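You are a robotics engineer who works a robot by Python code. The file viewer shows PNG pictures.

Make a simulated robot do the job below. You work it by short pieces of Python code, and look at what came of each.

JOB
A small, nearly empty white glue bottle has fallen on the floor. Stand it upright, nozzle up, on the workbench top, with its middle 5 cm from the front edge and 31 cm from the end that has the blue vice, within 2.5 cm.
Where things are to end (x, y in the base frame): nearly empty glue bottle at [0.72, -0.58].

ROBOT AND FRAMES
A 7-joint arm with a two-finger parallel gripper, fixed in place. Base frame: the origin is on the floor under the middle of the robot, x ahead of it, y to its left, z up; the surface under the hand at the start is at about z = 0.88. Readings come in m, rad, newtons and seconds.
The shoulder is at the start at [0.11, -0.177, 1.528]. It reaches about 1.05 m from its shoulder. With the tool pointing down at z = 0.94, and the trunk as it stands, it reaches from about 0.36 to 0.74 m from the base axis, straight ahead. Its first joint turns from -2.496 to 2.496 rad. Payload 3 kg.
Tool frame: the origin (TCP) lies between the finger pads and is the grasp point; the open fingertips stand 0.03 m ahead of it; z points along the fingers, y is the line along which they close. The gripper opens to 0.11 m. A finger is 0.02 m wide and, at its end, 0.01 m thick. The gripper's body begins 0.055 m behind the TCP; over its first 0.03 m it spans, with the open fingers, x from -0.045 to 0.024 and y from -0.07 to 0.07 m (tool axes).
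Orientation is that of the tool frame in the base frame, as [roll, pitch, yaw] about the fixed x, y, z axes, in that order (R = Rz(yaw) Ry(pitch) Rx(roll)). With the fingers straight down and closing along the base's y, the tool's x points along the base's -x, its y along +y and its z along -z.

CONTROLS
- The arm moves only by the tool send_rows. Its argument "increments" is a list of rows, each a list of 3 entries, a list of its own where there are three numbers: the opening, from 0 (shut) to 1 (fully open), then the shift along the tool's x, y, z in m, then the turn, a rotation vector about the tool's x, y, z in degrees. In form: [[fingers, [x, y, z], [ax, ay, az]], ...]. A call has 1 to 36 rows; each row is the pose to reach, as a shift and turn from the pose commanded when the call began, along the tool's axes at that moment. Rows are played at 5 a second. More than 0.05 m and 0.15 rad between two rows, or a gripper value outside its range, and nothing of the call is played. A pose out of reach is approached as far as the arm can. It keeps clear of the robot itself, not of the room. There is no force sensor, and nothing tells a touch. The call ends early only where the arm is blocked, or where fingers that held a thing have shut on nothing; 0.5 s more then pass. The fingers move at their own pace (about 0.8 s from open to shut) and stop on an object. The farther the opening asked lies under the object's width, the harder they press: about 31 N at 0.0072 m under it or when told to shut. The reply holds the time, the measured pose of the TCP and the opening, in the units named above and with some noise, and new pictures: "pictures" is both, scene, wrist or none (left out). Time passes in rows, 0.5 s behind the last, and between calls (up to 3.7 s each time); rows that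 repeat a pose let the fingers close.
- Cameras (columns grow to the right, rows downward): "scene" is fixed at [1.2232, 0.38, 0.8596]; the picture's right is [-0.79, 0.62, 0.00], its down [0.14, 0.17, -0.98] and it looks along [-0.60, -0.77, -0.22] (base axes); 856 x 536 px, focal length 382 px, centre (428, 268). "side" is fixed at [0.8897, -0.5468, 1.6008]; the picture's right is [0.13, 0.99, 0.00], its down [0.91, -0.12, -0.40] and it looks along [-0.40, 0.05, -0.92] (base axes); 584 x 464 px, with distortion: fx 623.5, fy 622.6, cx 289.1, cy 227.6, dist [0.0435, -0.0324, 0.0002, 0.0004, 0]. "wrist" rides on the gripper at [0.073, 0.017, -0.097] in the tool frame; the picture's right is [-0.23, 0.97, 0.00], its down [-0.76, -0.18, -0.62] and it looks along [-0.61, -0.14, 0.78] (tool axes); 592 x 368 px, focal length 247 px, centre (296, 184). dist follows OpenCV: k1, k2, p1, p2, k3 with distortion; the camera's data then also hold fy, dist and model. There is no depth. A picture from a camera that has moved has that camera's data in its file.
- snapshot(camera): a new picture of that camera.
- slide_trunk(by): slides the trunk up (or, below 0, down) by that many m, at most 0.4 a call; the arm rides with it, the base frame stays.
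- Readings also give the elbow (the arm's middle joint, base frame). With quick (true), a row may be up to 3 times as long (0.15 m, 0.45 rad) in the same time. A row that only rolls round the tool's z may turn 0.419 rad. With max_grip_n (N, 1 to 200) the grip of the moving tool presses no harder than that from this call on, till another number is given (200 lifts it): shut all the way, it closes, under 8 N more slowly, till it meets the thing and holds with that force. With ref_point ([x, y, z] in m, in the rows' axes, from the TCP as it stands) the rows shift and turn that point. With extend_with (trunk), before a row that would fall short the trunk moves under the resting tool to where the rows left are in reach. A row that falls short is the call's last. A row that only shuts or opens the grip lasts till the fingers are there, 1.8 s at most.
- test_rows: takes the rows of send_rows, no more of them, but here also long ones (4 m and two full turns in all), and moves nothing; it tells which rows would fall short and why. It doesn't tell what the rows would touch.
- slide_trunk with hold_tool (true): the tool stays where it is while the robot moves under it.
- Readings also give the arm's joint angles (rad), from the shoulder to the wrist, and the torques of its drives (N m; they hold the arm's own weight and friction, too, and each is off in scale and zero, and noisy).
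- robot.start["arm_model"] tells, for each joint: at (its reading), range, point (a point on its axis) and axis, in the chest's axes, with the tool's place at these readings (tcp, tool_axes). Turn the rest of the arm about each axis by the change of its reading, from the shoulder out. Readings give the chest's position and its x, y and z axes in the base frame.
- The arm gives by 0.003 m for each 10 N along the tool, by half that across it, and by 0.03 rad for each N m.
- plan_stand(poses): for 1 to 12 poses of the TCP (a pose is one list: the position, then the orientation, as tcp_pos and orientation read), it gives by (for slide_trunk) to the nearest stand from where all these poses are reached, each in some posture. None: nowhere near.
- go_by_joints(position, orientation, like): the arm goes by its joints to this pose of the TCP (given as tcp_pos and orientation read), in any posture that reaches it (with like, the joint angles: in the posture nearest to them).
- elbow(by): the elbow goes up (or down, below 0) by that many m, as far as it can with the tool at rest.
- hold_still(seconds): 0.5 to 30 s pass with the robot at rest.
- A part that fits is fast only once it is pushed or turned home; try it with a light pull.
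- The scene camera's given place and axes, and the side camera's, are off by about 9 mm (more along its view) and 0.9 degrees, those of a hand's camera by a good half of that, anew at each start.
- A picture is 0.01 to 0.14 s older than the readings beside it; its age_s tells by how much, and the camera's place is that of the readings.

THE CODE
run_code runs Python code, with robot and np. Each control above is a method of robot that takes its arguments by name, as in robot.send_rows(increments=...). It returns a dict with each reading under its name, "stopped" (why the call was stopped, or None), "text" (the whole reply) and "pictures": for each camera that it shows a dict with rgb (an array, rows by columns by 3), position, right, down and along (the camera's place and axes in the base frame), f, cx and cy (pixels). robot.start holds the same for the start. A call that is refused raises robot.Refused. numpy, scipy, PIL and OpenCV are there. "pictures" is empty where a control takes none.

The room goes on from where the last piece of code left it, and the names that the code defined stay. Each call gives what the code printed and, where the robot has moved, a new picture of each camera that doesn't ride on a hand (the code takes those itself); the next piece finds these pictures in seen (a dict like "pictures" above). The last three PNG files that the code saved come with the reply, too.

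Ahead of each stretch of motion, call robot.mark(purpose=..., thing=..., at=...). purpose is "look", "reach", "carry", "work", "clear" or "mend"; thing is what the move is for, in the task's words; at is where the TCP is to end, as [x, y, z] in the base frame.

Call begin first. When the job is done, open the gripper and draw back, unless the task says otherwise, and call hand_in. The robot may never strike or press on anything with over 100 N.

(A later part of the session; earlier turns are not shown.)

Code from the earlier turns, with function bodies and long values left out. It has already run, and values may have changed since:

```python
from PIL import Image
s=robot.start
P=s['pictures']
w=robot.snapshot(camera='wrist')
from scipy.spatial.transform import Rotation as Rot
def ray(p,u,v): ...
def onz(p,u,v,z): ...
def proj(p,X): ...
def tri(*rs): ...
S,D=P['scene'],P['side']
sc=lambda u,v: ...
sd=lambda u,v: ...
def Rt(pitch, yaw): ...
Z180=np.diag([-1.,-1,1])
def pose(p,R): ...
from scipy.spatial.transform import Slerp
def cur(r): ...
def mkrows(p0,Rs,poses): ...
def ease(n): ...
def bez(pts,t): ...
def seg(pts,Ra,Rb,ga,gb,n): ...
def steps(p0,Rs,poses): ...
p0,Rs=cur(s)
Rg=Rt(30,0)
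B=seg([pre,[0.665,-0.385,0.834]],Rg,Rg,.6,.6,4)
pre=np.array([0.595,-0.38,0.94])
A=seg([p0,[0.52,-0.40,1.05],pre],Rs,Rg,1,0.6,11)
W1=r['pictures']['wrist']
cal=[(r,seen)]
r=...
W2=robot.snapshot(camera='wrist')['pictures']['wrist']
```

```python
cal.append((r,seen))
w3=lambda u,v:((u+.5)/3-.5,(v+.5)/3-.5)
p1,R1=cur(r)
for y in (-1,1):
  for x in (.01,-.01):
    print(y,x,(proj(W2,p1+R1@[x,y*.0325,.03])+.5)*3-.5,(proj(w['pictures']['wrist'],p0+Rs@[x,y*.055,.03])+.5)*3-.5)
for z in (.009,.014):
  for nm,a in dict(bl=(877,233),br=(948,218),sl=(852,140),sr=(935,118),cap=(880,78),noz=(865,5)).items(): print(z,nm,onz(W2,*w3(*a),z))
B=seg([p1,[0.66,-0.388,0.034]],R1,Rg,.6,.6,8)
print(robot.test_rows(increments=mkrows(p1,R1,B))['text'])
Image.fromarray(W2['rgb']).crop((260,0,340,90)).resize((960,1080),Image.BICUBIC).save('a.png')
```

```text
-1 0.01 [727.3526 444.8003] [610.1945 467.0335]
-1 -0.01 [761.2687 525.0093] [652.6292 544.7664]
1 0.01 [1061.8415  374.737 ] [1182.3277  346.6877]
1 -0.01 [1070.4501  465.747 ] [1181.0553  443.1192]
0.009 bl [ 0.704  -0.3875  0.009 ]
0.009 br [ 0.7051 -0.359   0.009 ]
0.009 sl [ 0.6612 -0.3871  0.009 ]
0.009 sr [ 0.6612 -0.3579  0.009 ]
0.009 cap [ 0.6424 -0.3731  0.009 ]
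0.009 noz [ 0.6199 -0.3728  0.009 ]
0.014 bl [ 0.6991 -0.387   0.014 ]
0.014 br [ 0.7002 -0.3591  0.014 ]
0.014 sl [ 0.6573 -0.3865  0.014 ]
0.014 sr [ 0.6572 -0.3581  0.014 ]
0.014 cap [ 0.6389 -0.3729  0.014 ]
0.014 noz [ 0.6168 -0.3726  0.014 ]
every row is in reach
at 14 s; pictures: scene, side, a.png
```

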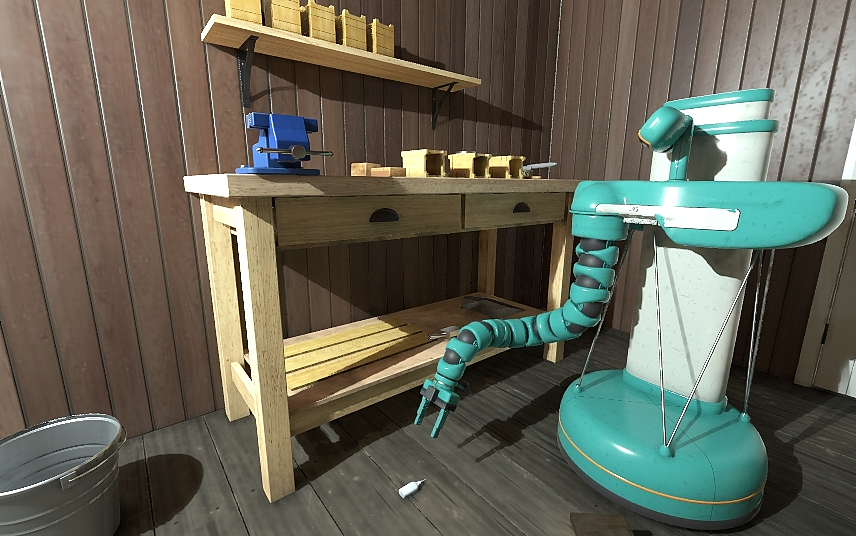

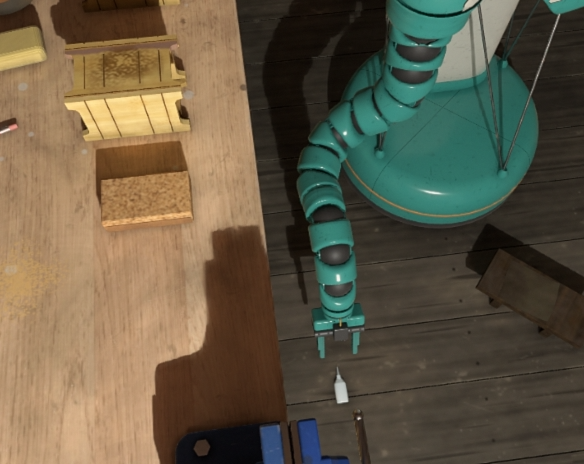

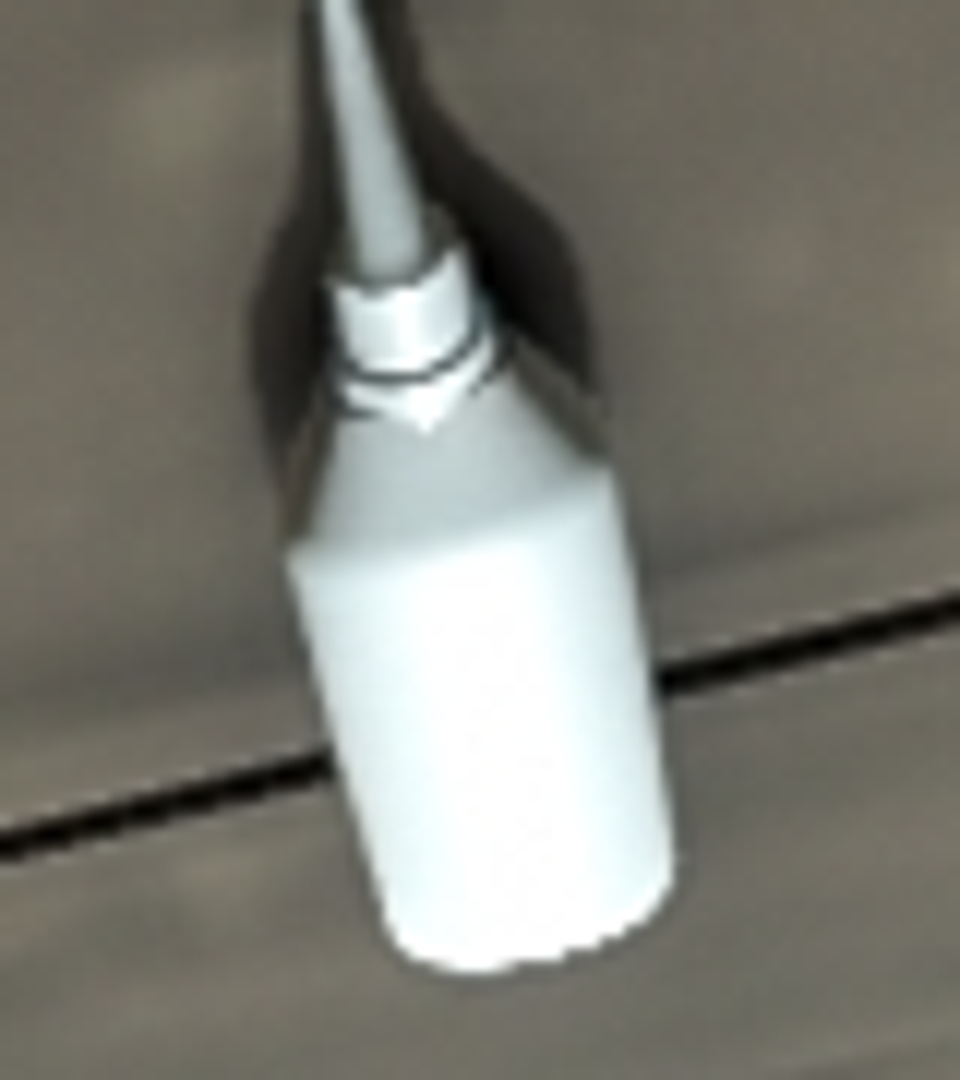

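```python
B=seg([p1,[0.648,-0.373,0.065]],R1,Rg,.6,.5,6)
print(steps(p1,R1,B))
r=robot.send_rows(increments=mkrows(p1,R1,B),pictures='wrist')
print(r['text'])
W3=r['pictures']['wrist']; r3=r
Image.fromarray(W3['rgb']).resize((1776,1104),Image.BICUBIC).save('a.png')
for rr,W in ((s,P['wrist']),(cal[0][0],W1),(r3,W3)):
    p,R=cur(rr); print(R.T@(W['position']-p),R.T@W['right'],R.T@W['down'],R.T@W['along'])
sn=[robot.snapshot(camera='wrist')['pictures']['wrist'] for i in range(8)]
print(np.array([x['position'] for x in sn]),W3['position'])
```

```text
(np.float64(0.02956430202893625), 0.0009137396920440556)
t: 16.0
tcp_pos: [0.6494, -0.3735, 0.0626]
orientation: [3.138, 0.53, 3.137]
grip_width: 0.055
joint angles: [-0.115, 0.091, 0.379, 0.276, 0.846, -0.325, -0.239]
joint torques: [0.8, 16.06, 7.82, 6.92, 0.23, 0.51, -0.05]
elbow: [0.3185, -0.3329, 0.312]
joints allow a turn about the tool's z of: [3.84, -2.618]
trunk travel left (down, up): [-0.084, 0.806]
chest position: [0.0005, -0.0008, 0.6935]
chest axes: [[1.0, 0.0, -0.0013], [0.0, 1.0, 0.002], [0.0013, -0.002, 1.0]]
[ 0.0732  0.0167 -0.0954] [-0.2273  0.9739  0.0018] [-0.7632 -0.177  -0.6215] [-0.6049 -0.1427  0.7834]
[ 0.0718  0.0173 -0.0955] [-0.2285  0.9735 -0.0008] [-0.7604 -0.179  -0.6242] [-0.6078 -0.142   0.7812]
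[ 0.0736  0.0163 -0.0973] [-0.2281  0.9736 -0.0001] [-0.7631 -0.1788 -0.6212] [-0.6049 -0.1417  0.7835]
[[ 0.5368 -0.357   0.1094]
 [ 0.5368 -0.357   0.1094]
 [ 0.5368 -0.357   0.1094]
 [ 0.5368 -0.357   0.1094]
 [ 0.5368 -0.357   0.1094]
 [ 0.5368 -0.357   0.1094]
 [ 0.5368 -0.357   0.1094]
 [ 0.5368 -0.357   0.1094]] [ 0.5368 -0.357   0.1094]
at 16 s; pictures: scene, side, a.png
```

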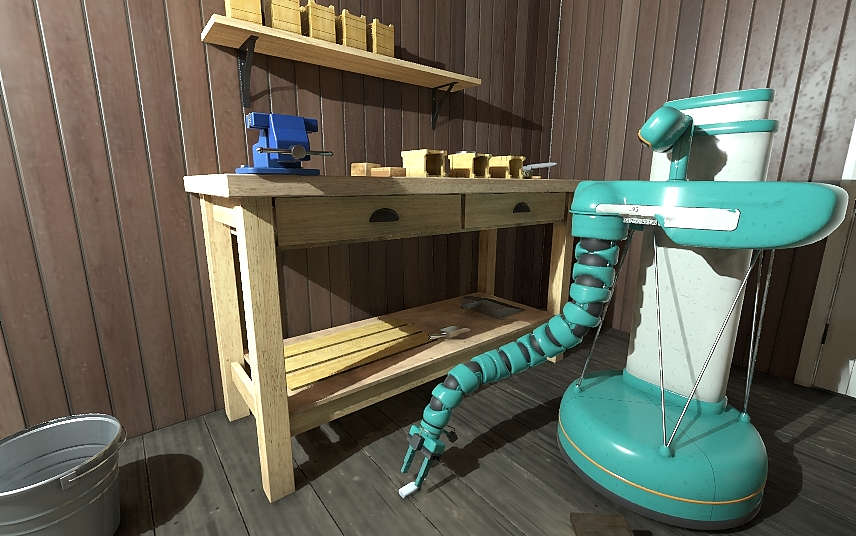

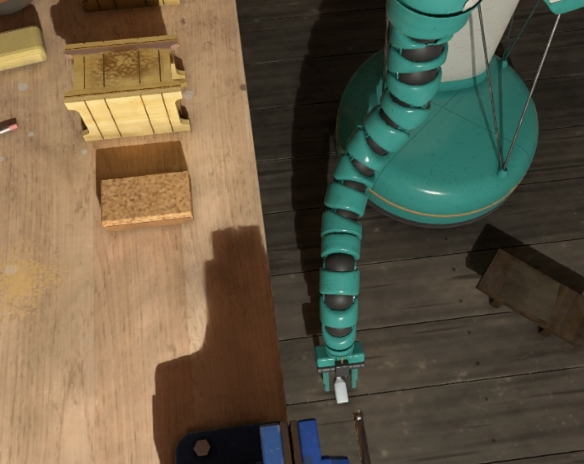

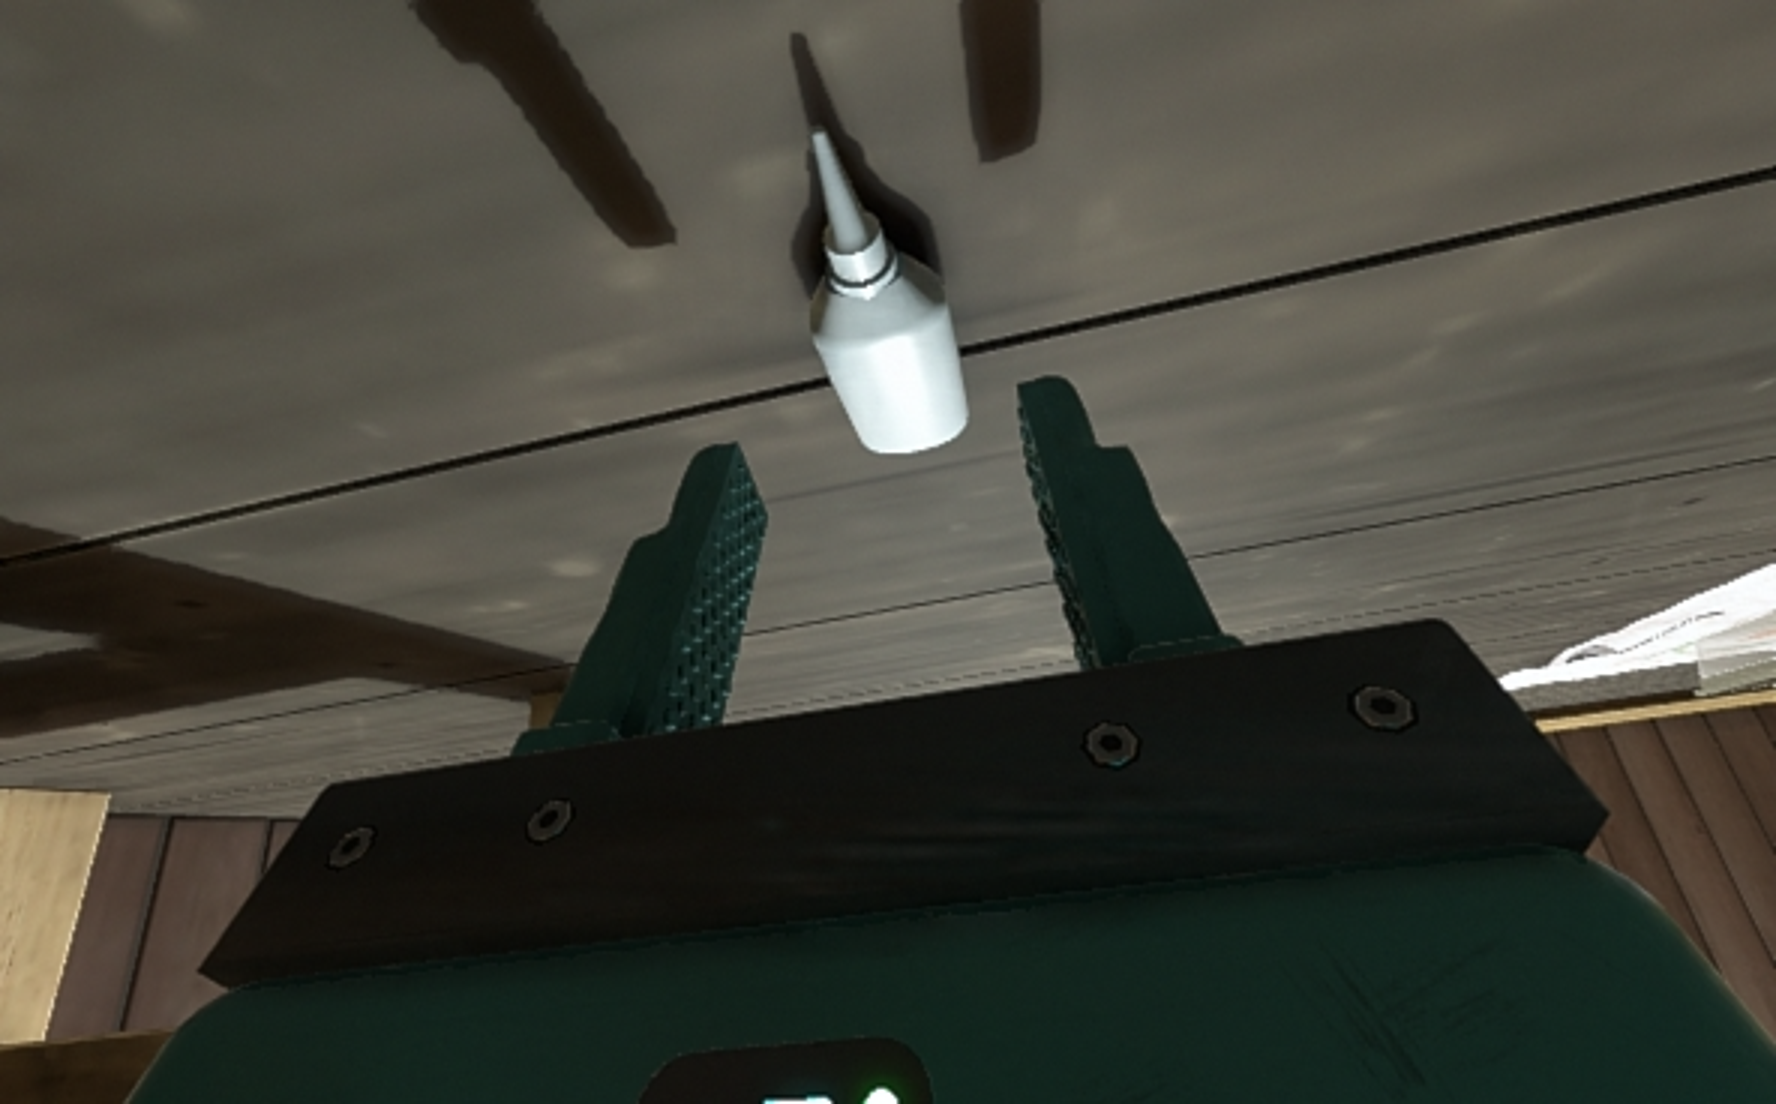

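```python
from scipy.optimize import least_squares
cN=np.array([0.073,0.0168,-0.0967])
CN=np.array([[-0.228,0.9737,0.0],[-0.7622,-0.1783,-0.6223],[-0.6059,-0.142,0.7827]]).T
CN=Rot.from_matrix(CN).as_matrix()
def toolpose(W):
    C=Rot.from_matrix(np.array([W['right'],W['down'],W['along']]).T).as_matrix()
    R=C@CN.T; return W['position']-R@cN,R
def fix(W,x):
    p,R=toolpose(W); C=R@Rot.from_rotvec(x[3:]).as_matrix()@CN
    return dict(W,position=p+R@(cN+x[:3]),right=C[:,0],down=C[:,1],along=C[:,2])
W0=P['wrist']
for W in (W0,W1,W2,W3): p,R=toolpose(W); print(p,Rot.from_matrix(R).as_euler('xyz'))
tips=[(.11,-1,.01,613,469),(.11,-1,-.01,650,545),(.11,1,.01,1165,353),(.11,1,-.01,1166,447),(.065,-1,.01,714,447),(.065,-1,-.01,746,523),(.065,1,.01,1045,378),(.055,-1,.01,737,443),(.055,-1,-.01,768,518),(.055,1,.01,1018,384)]
fl=[((663,373),(573,567)),((745,92),(626,272)),((612,415),(510,605)),((562,220),(372,431))]
def res(x):
    F2,F3=fix(W2,x),fix(W3,x);p,R=toolpose(W3);o=[]
    for g,y,xx,u,v in tips: o+=list((proj(F3,p+R@[xx,y*g/2,.03])-w3(u,v))/1.0)
    for a,b in fl: o+=list((proj(F3,onz(F2,*w3(*a),0))-w3(*b))/1.0)
    return np.r_[o,x[:3]/.003,x[3:]/.006]
print(res(np.zeros(6)))
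sol=least_squares(res,np.zeros(6));xw=sol.x;print(xw,sol.fun)
for x in (np.zeros(6),xw):
    F2,F3=fix(W2,x),fix(W3,x)
    for a,b in fl: print('floor',tri(ray(F2,*w3(*a)),ray(F3,*w3(*b))))
    for nm,a,b in [('vtop',(886,108),(869,299)),('bottom top',(915,239),(918,449)),('shoulder top',(895,133),(884,336)),('captop',(880,70),(855,252))]: print(nm,tri(ray(F2,*w3(*a)),ray(F3,*w3(*b))))
    for nm,a in dict(tip=(818,130),sl=(811,325),sr=(945,295),bl=(860,438),br=(968,415)).items(): print(nm,onz(F3,*w3(*a),.009))
Image.fromarray(W3['rgb']).crop((240,30,360,160)).resize((1080,1170),Image.BICUBIC).save('a.png')
```

```text
[ 0.4561 -0.6107  1.0373] [-3.1407  0.0006 -3.1403]
[ 0.5944 -0.3799  0.9409] [-3.1386  0.5226 -3.1396]
[ 0.5916 -0.38    0.1902] [-3.1375  0.5203 -3.1383]
[ 0.6486 -0.3739  0.0627] [3.1375 0.5287 3.1368]
[-0.9349 -2.1633  0.8363 -1.6346  4.5104 -3.7885  3.8725 -3.0667  0.8144 -2.3623  1.7971 -0.7224  2.1984 -3.1227  1.2318 -2.7484  1.972  -0.5184
  2.0659 -3.1804  0.0564  1.7693  0.5014  2.1038  1.4459  1.5854 -0.3367  2.5723  0.      0.      0.      0.      0.      0.    ]
[ 0.0016  0.0011 -0.0025 -0.0011  0.0064 -0.006 ] [-0.909  -0.592   0.3794 -0.5093  0.241  -0.0933 -0.1841 -0.2896  0.2068 -0.4289  0.8015  0.6877 -0.9189  0.0583  0.4686 -0.73    0.8446  0.9582
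 -0.8172 -0.1073 -0.3732  1.2763 -0.0496  0.4025  0.9957  1.1922 -1.0009  1.3677  0.5473  0.3653 -0.8284 -0.1761  1.0627 -1.0066]
floor (array([ 0.7732, -0.5147, -0.0041]), [np.float64(0.00040076540238776507), np.float64(0.0004007654023877127)])
floor (array([ 0.6428, -0.4186, -0.003 ]), [np.float64(0.00040070501570830885), np.float64(0.00040070501570823306)])
floor (array([ 0.7953, -0.5569, -0.0028]), [np.float64(0.0011414811965132392), np.float64(0.001141481196513366)])
floor (array([ 0.6727, -0.5055, -0.0041]), [np.float64(0.000448517366494025), np.float64(0.0004485173664940496)])
vtop (array([ 0.6546, -0.3731,  0.007 ]), [np.float64(0.0002969889919318403), np.float64(0.000296988991931849)])
bottom top (array([ 0.7083, -0.3729,  0.0125]), [np.float64(0.000344291510111937), np.float64(0.0003442915101117762)])
shoulder top (array([ 0.6605, -0.3718,  0.0121]), [np.float64(0.00023796396711645544), np.float64(0.0002379639671163496)])
captop (array([ 0.6407, -0.3725,  0.0079]), [np.float64(0.00013867218428291532), np.float64(0.00013867218428287884)])
tip [ 0.6144 -0.3716  0.009 ]
sl [ 0.6559 -0.3855  0.009 ]
sr [ 0.6564 -0.3579  0.009 ]
bl [ 0.7027 -0.3866  0.009 ]
br [ 0.7026 -0.358   0.009 ]
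floor (array([ 0.7688, -0.5116, -0.0033]), [np.float64(9.159485967413601e-05), np.float64(9.159485967415968e-05)])
floor (array([ 0.6381, -0.4165, -0.0007]), [np.float64(4.397824283583607e-05), np.float64(4.397824283601867e-05)])
floor (array([ 0.7914, -0.5536, -0.0021]), [np.float64(0.0008092883370353787), np.float64(0.000809288337035537)])
floor (array([ 0.6691, -0.5033, -0.0028]), [np.float64(4.3304477980629066e-05), np.float64(4.330447798069258e-05)])
vtop (array([ 0.6483, -0.3713,  0.0102]), [np.float64(0.00041189969681331904), np.float64(0.0004118996968132385)])
bottom top (array([ 0.7023, -0.3708,  0.0143]), [np.float64(0.00040092113079120365), np.float64(0.0004009211307912483)])
shoulder top (array([ 0.6543, -0.37  ,  0.0149]), [np.float64(0.0003327900090892963), np.float64(0.00033279000908939717)])
captop (array([ 0.6344, -0.3707,  0.0116]), [np.float64(0.0002794256727004858), np.float64(0.00027942567270040577)])
tip [ 0.6119 -0.3704  0.009 ]
sl [ 0.6535 -0.3841  0.009 ]
sr [ 0.6537 -0.3563  0.009 ]
bl [ 0.7001 -0.3848  0.009 ]
br [ 0.6997 -0.3562  0.009 ]
at 16 s; pictures: a.png
```

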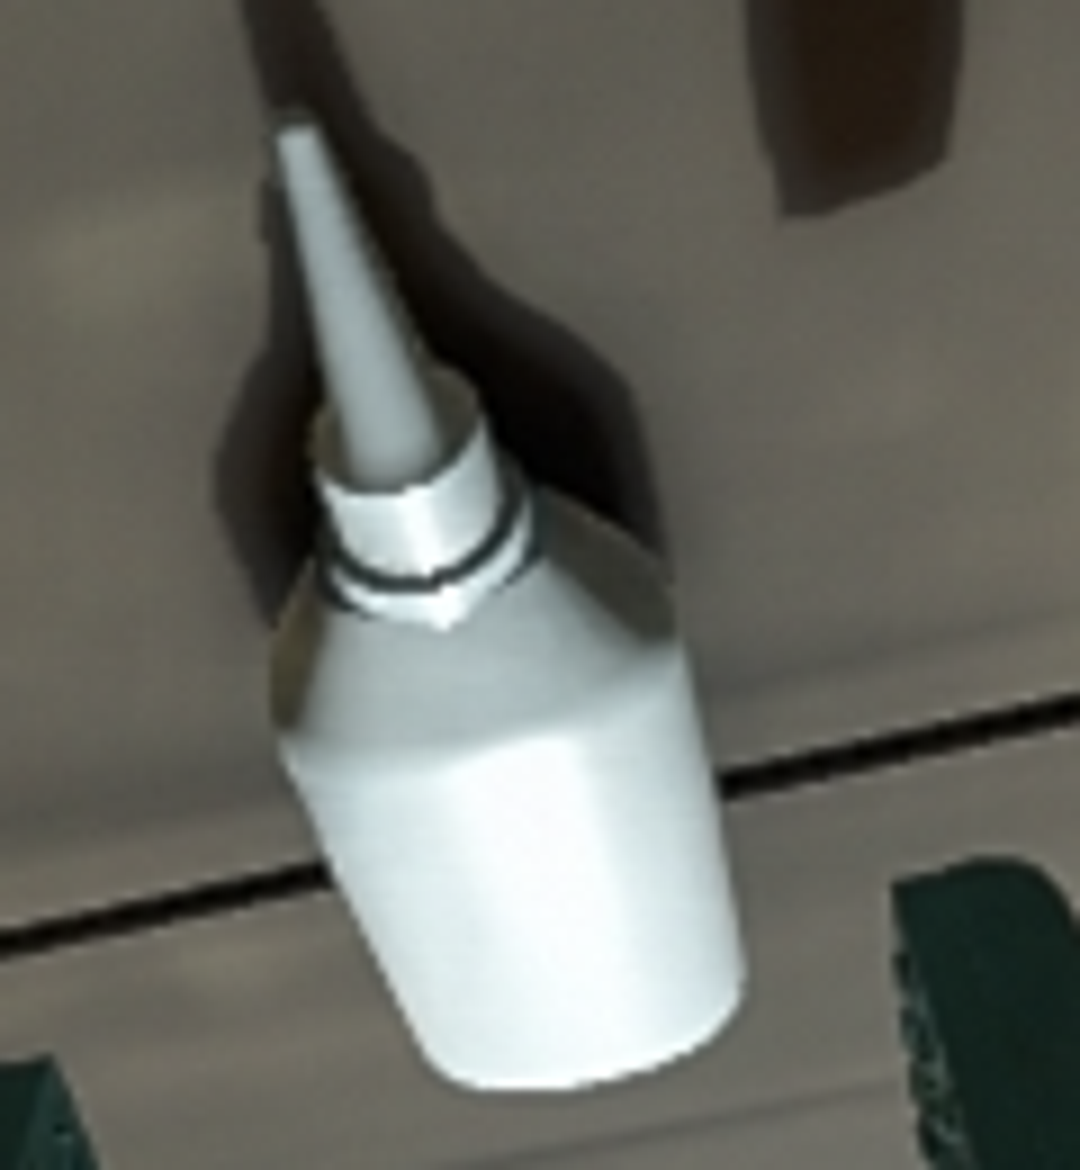

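```python
p2,R2=toolpose(W3)
G=np.array([0.664,-0.3707,0.0328])
B=seg([p2,G],R2,R2,.5,.45,5)
robot.mark(purpose='reach',thing='glue bottle',at=[float(v) for v in G])
r=robot.send_rows(increments=mkrows(p2,R2,B),pictures='wrist')
print(r['text'])
W4=r['pictures']['wrist']
p,R=toolpose(W4);print(p,Rot.from_matrix(R).as_euler('xyz'),p+R@[.01,0,.03])
Image.fromarray(W4['rgb']).resize((1776,1104),Image.BICUBIC).save('a.png')
```

```text
t: 17.8
tcp_pos: [0.6653, -0.3712, 0.0351]
orientation: [3.135, 0.526, 3.136]
grip_width: 0.0518
joint angles: [-0.141, 0.126, 0.339, 0.215, 0.826, -0.291, -0.368]
joint torques: [1.16, 16.16, 6.83, 8.1, 0.39, 0.56, -0.12]
elbow: [0.3478, -0.3188, 0.3036]
joints allow a turn about the tool's z of: [5.585, -2.618]
trunk travel left (down, up): [-0.084, 0.806]
chest position: [0.0006, -0.0008, 0.6935]
chest axes: [[1.0, 0.0, -0.0014], [0.0, 1.0, 0.002], [0.0014, -0.002, 1.0]]
[ 0.6637 -0.3717  0.0345] [3.1356 0.5264 3.1362] [ 0.6701 -0.3716  0.0035]
at 18 s; pictures: scene, side, a.png
```

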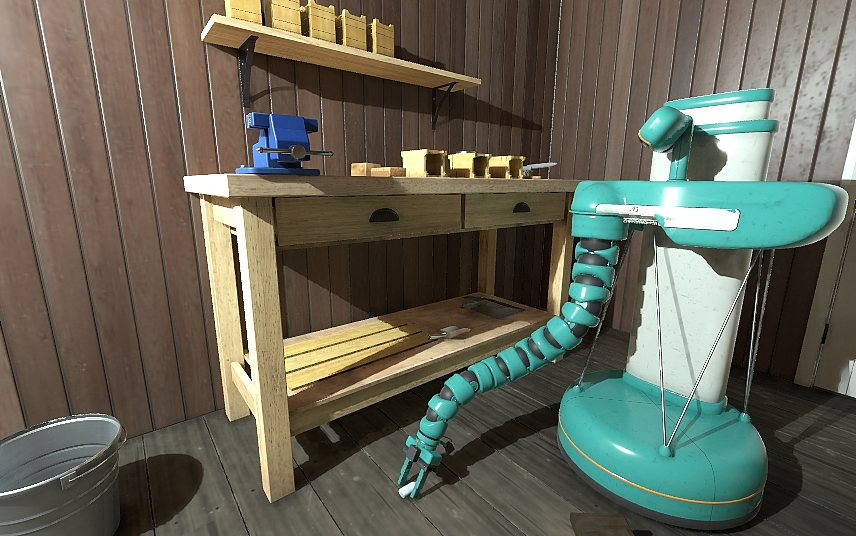

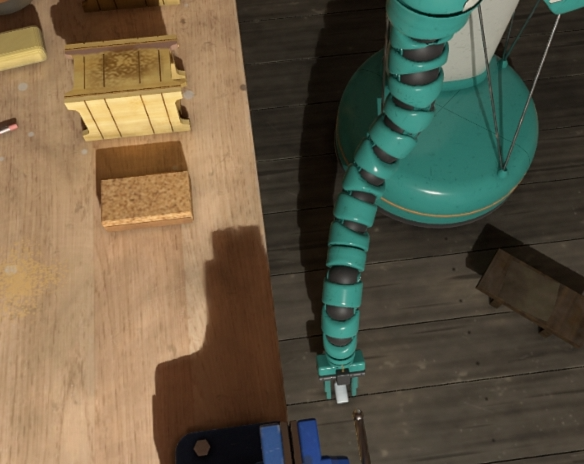

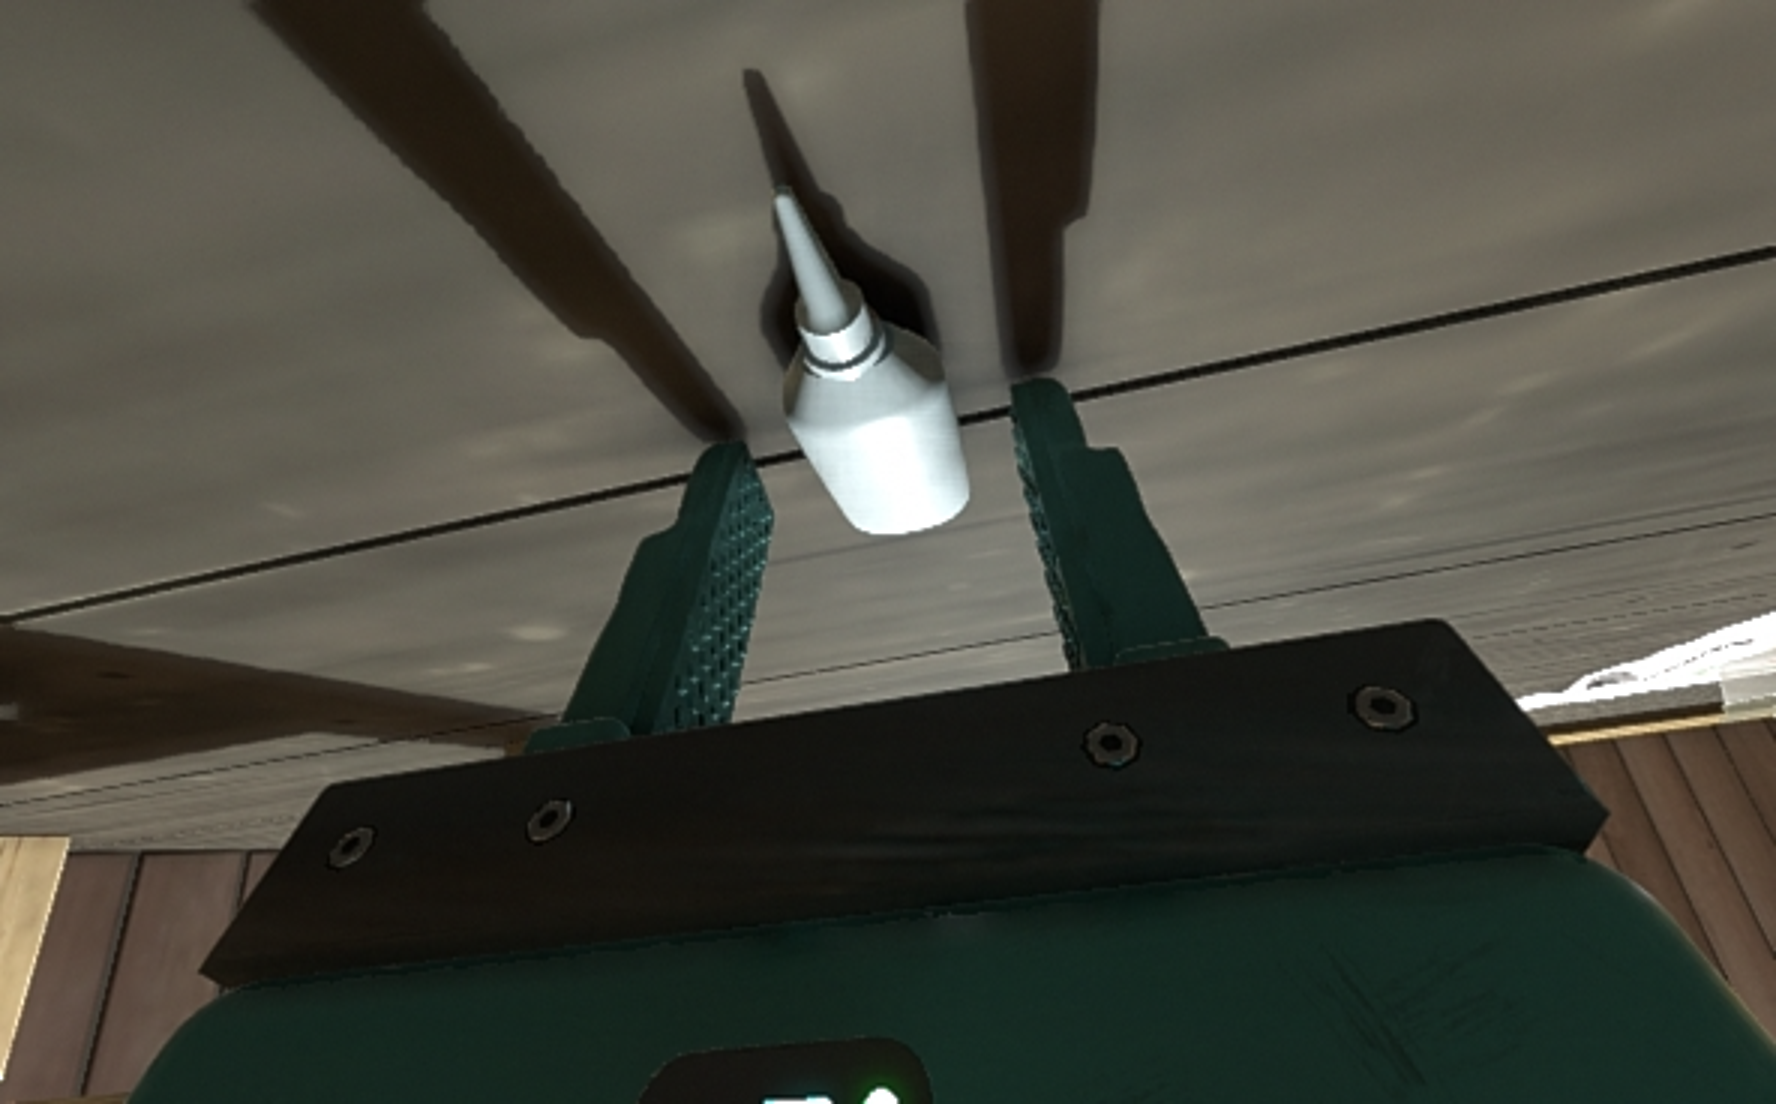

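```python
p3,R3=toolpose(W4)
r=robot.send_rows(increments=mkrows(p3,R3,[(0.4,p3+[0,0.0005,-0.001],R3),(0,p3+[0,0.0005,-0.001],R3)]),max_grip_n=10,pictures='wrist')
print(r['text'])
W5=r['pictures']['wrist']
p,R=toolpose(W5);print(p,Rot.from_matrix(R).as_euler('xyz'),p+R@[.01,0,.03])
Image.fromarray(W5['rgb']).resize((1776,1104),Image.BICUBIC).save('a.png')
```

```text
t: 19.8
tcp_pos: [0.6658, -0.371, 0.0346]
orientation: [3.138, 0.528, 3.135]
grip_width: 0.0282
joint angles: [-0.143, 0.126, 0.339, 0.215, 0.82, -0.291, -0.368]
joint torques: [0.62, 15.58, 6.85, 7.19, 0.37, 0.32, -0.06]
elbow: [0.3478, -0.3188, 0.3036]
joints allow a turn about the tool's z of: [5.585, -2.618]
trunk travel left (down, up): [-0.084, 0.806]
chest position: [0.0006, -0.0007, 0.6935]
chest axes: [[1.0, 0.0, -0.0014], [0.0, 1.0, 0.0019], [0.0014, -0.0019, 1.0]]
[ 0.6638 -0.3717  0.0337] [3.1384 0.5272 3.1363] [ 0.6702 -0.3716  0.0028]
at 20 s; pictures: scene, side, a.png
```

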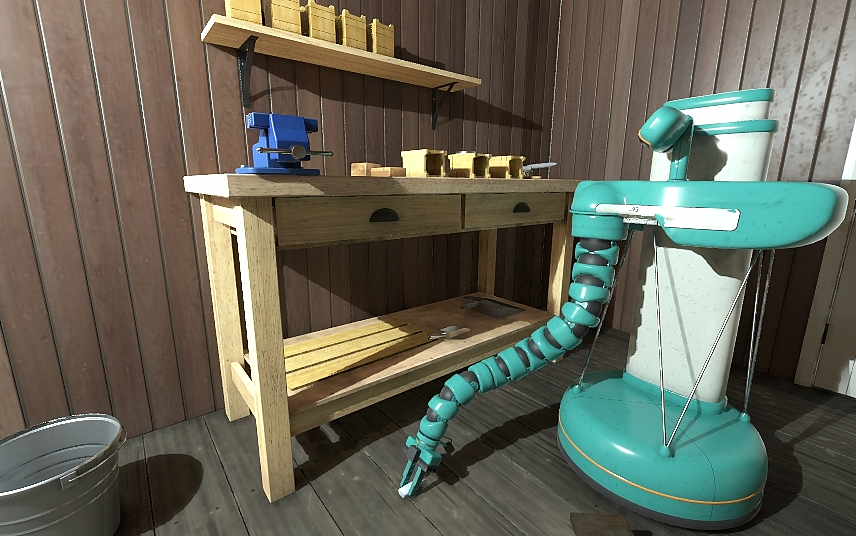

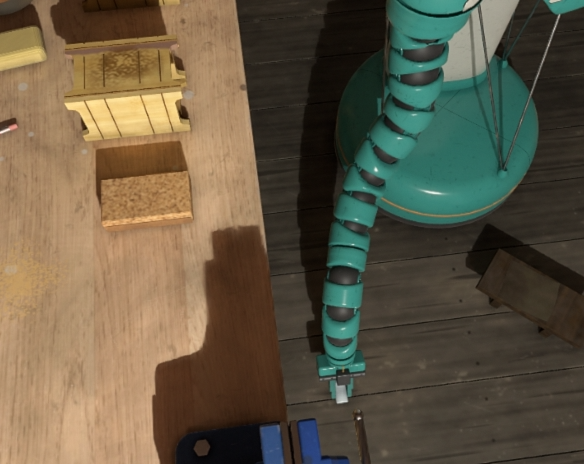

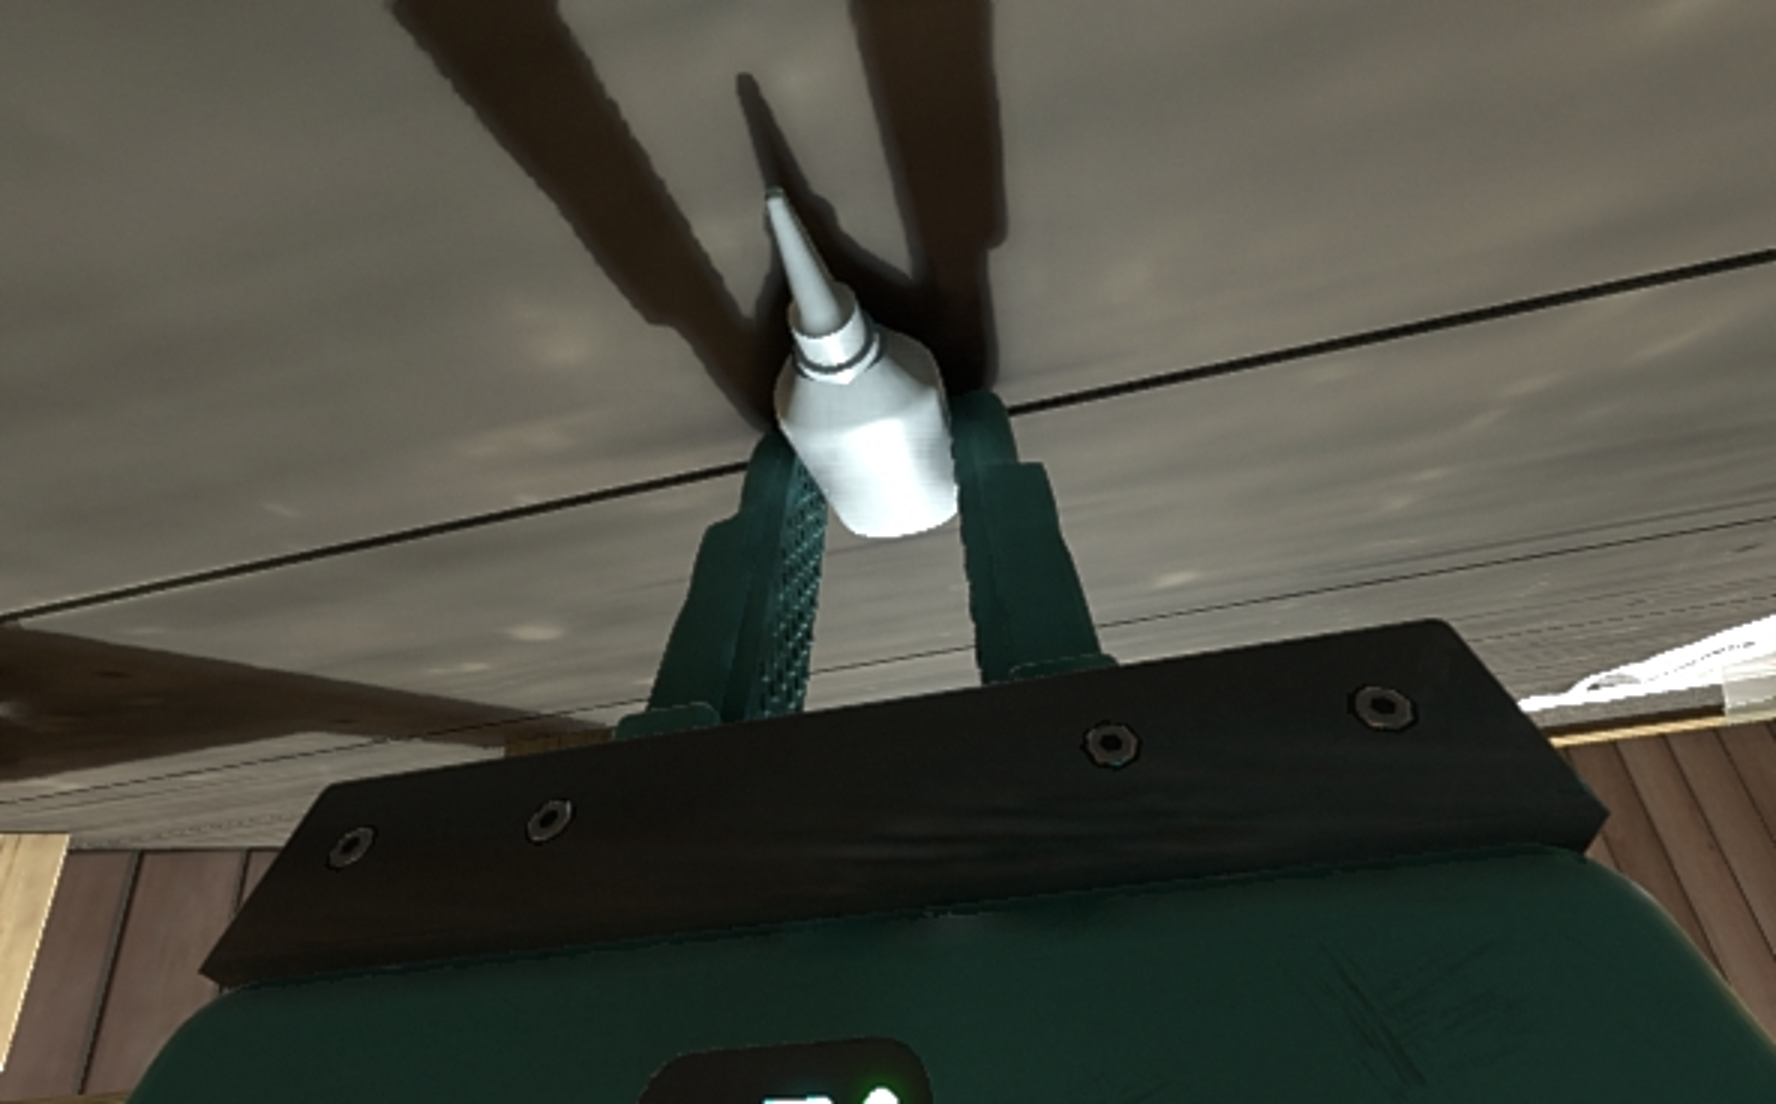

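```python
print('handle',tri(ray(S,331,153),ray(D,358,414)))
print('jaw',tri(ray(S,317,120),ray(D,300,421)))
p4,R4=toolpose(W5)
bot_t=R4.T@(np.array([0.702,-0.3716,0.008])-p4); ax_t=R4.T@np.array([-1.,0,0]); print(bot_t,ax_t)
for yaw in (-30,-45,-55,-65):
  Rp=Rt(90-30.2,yaw)@Z180
  T=np.array([.72,-.58,.88])-Rp@bot_t
  for up in (0.55,0.6,0.65):
    L=np.array([0.65,-0.39,0.98-up])
    C=seg([p4,p4+[0,0,.06]],R4,R4,0,0,1)+seg([p4+[0,0,.06],L],R4,Rp,0,0,16)+seg([L,[T[0],T[1],L[2]],T-[0,0,up]],Rp,Rp,0,0,6)
    C+=[(0,T-[0,0,up]-Rp[:,2]*.1,Rp),(0,T-[0,0,up],Rp@Rot.from_euler('z',-15,degrees=True).as_matrix())]
    print(yaw,up,T,Rp@ax_t,robot.test_rows(increments=mkrows(p4,R4,C))['text'])
```

```text
handle (array([ 0.8256, -0.4687,  0.9244]), [np.float64(0.009335629695778655), np.float64(0.009335629695778863)])
jaw (array([ 0.8307, -0.5307,  1.0017]), [np.float64(0.006823924017249943), np.float64(0.006823924017250311)])
[-0.0201  0.0001  0.0415] [ 0.8642 -0.0037 -0.5031]
-30 0.55 [ 0.6978 -0.567   0.9182] [0.0017 0.0032 1.    ] every row is in reach
-30 0.6 [ 0.6978 -0.567   0.9182] [0.0017 0.0032 1.    ] every row is in reach
-30 0.65 [ 0.6978 -0.567   0.9182] [0.0017 0.0032 1.    ] every row is in reach
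-45 0.55 [ 0.7019 -0.5617  0.9182] [0.0025 0.0027 1.    ] every row is in reach
-45 0.6 [ 0.7019 -0.5617  0.9182] [0.0025 0.0027 1.    ] every row is in reach
-45 0.65 [ 0.7019 -0.5617  0.9182] [0.0025 0.0027 1.    ] every row is in reach
-55 0.55 [ 0.7054 -0.5588  0.9182] [0.0029 0.0022 1.    ] every row is in reach
-55 0.6 [ 0.7054 -0.5588  0.9182] [0.0029 0.0022 1.    ] every row is in reach
-55 0.65 [ 0.7054 -0.5588  0.9182] [0.0029 0.0022 1.    ] every row is in reach
-65 0.55 [ 0.7093 -0.5566  0.9182] [0.0033 0.0017 1.    ] every row is in reach
-65 0.6 [ 0.7093 -0.5566  0.9182] [0.0033 0.0017 1.    ] every row is in reach
-65 0.65 [ 0.7093 -0.5566  0.9182] [0.0033 0.0017 1.    ] every row is in reach
at 20 s; pictures: scene, side
```

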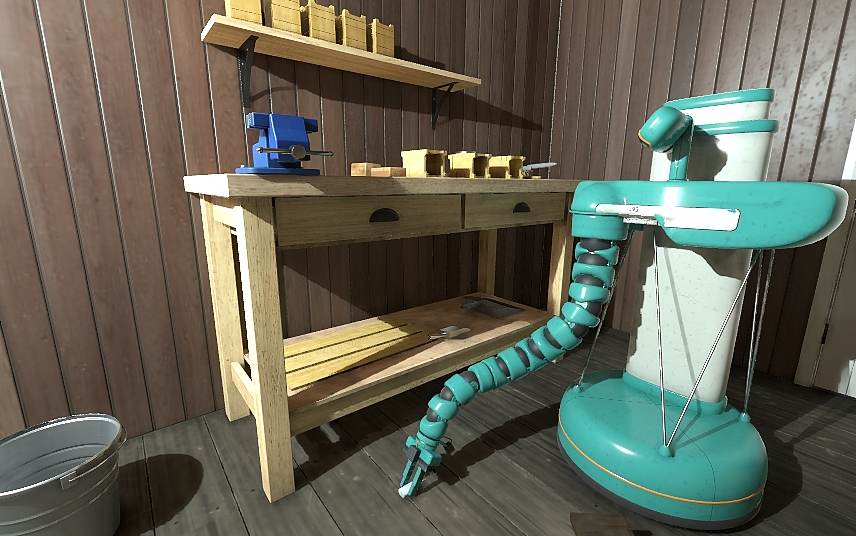

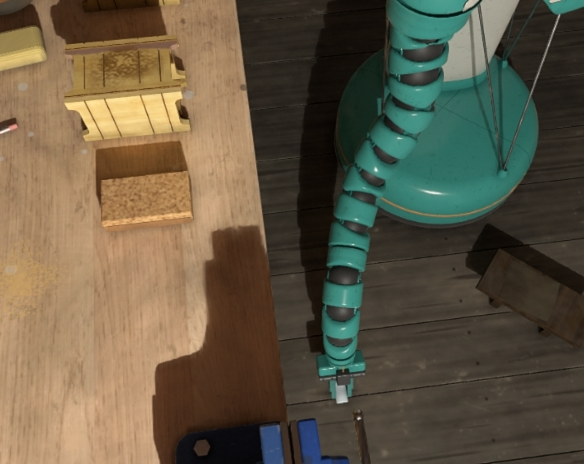

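```python
Rp=Rt(90-30.2,-45)@Z180
T=np.array([.72,-.58,.88])-Rp@bot_t
L=np.array([0.68,-0.40,0.35])
n=24
sl=Slerp([0,1],Rot.from_matrix([R4,Rp]))
tp=ease(n); tr=np.r_[0,0,0,0.55*np.arange(1,n-2)/(n-3)+0.45*ease(n-3)]
C=[(0,bez([p4,p4+[0,0,.16],L],a),sl(min(b,1)).as_matrix()) for a,b in zip(tp,tr)]
print(steps(p4,R4,C))
rows=mkrows(p4,R4,C)
t=robot.test_rows(increments=rows)['text'];print(t)
if t.startswith('every row'):
    robot.mark(purpose='carry',thing='glue bottle',at=[float(v) for v in T])
    r=robot.send_rows(increments=rows,pictures='wrist');print(r['text'])
    W6=r['pictures']['wrist']
    Image.fromarray(W6['rgb']).resize((1776,1104),Image.BICUBIC).save('a.png')
```

```text
(np.float64(0.017525864441171986), 0.14176463954142932)
every row is in reach
t: 25.6
tcp_pos: [0.6816, -0.3987, 0.3493]
orientation: [3.141, -1.046, -0.789]
grip_width: 0.0282
joint angles: [-0.113, 0.082, 0.513, 0.504, 0.178, -0.534, -2.08]
joint torques: [1.11, 17.13, 5.48, 4.76, -1.29, 0.48, -0.07]
elbow: [0.3399, -0.3206, 0.4014]
joints allow a turn about the tool's z of: [6.109, -1.047]
trunk travel left (down, up): [-0.084, 0.806]
chest position: [-0.0001, -0.0011, 0.6915]
chest axes: [[1.0, 0.0, -0.0013], [0.0, 1.0, 0.0019], [0.0013, -0.0019, 1.0]]
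at 26 s; pictures: scene, side, a.png
```

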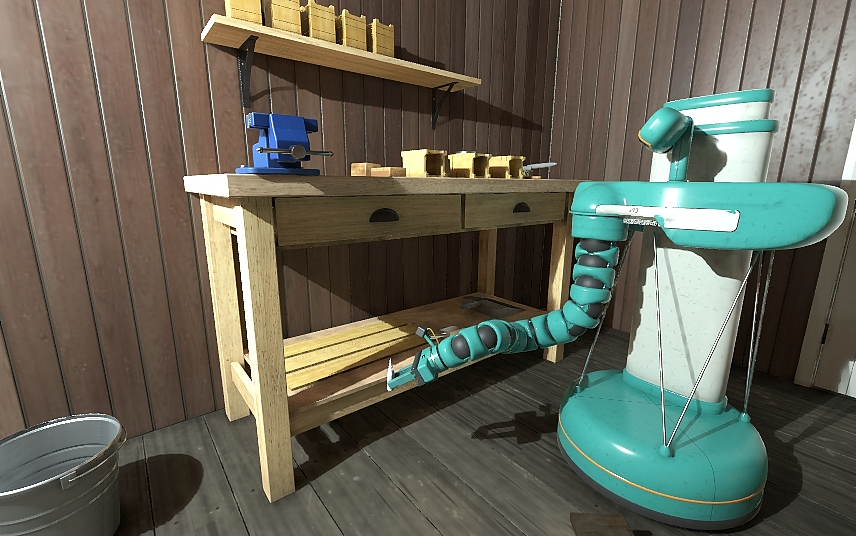

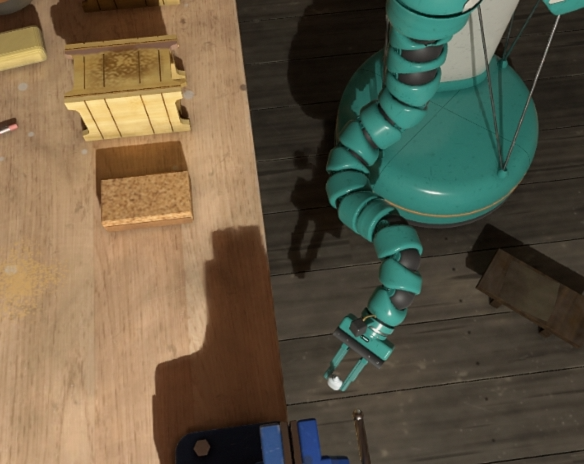

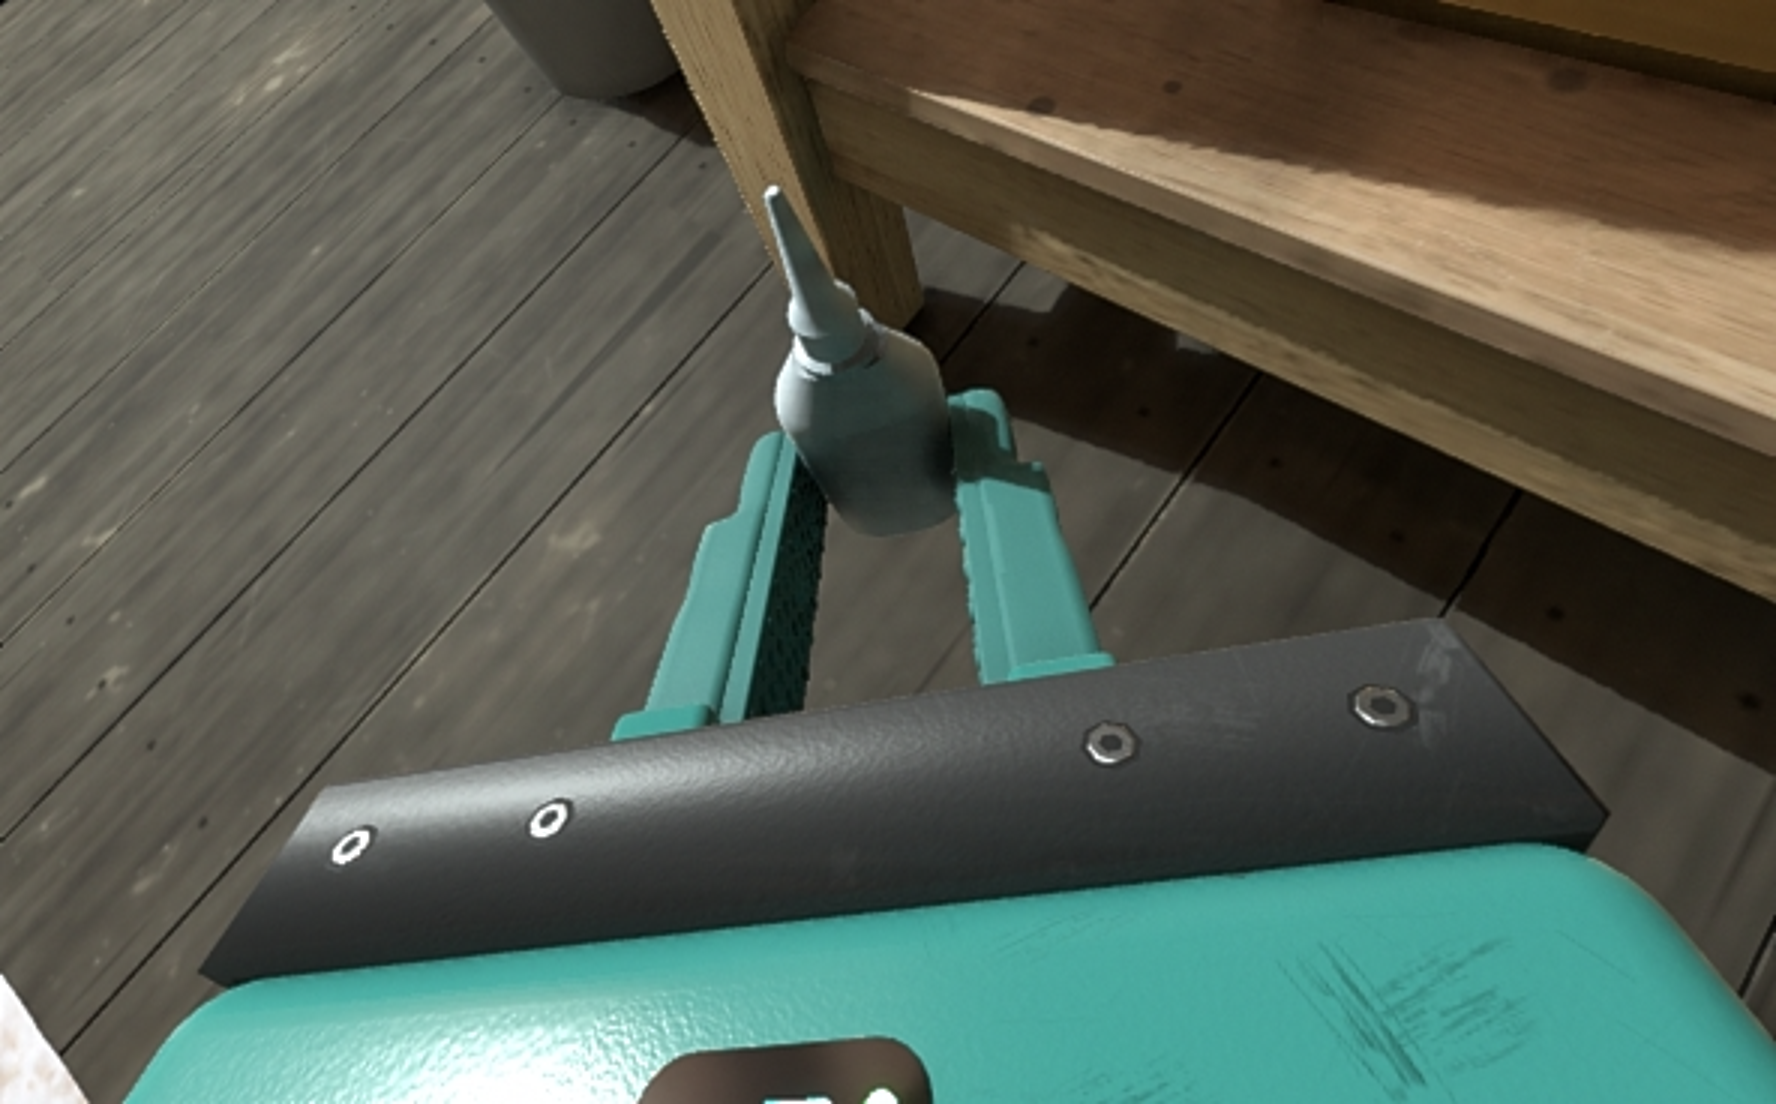

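```python
cal.append((r,seen))
r=robot.slide_trunk(by=0.4); print(r['text'])
if r['stopped'] is None:
    r=robot.slide_trunk(by=0.22); print(r['text'])
W7=robot.snapshot(camera='wrist')['pictures']['wrist']
Image.fromarray(W7['rgb']).resize((1776,1104),Image.BICUBIC).save('a.png')
p,R=toolpose(W7);print(p,p+R@bot_t,R@ax_t)
```

```text
t: 31.3
tcp_pos: [0.6814, -0.399, 0.75]
orientation: [-3.141, -1.044, -0.786]
grip_width: 0.0282
joint angles: [-0.115, 0.082, 0.51, 0.504, 0.169, -0.534, -2.082]
joint torques: [1.08, 17.43, 6.03, 5.21, -1.23, 0.47, -0.09]
elbow: [0.3398, -0.3192, 0.8009]
trunk travel left (down, up): [-0.484, 0.406]
chest position: [0.0021, -0.0011, 1.0907]
chest axes: [[1.0, 0.0, -0.0014], [0.0, 1.0, 0.0019], [0.0014, -0.0019, 1.0]]
t: 34.7
tcp_pos: [0.6821, -0.3981, 0.9686]
orientation: [-3.141, -1.044, -0.788]
grip_width: 0.0282
joint angles: [-0.115, 0.082, 0.511, 0.504, 0.171, -0.534, -2.08]
joint torques: [0.79, 17.25, 5.58, 5.0, -1.25, 0.55, -0.11]
elbow: [0.3413, -0.3211, 1.0222]
trunk travel left (down, up): [-0.704, 0.186]
chest position: [0.0023, -0.0029, 1.3111]
chest axes: [[1.0, 0.0, -0.0014], [0.0, 1.0, 0.0019], [0.0014, -0.0019, 1.0]]
[ 0.6805 -0.3983  0.9689] [ 0.6984 -0.4167  0.9306] [0.0043 0.0023 1.    ]
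at 35 s; pictures: scene, side, a.png
```

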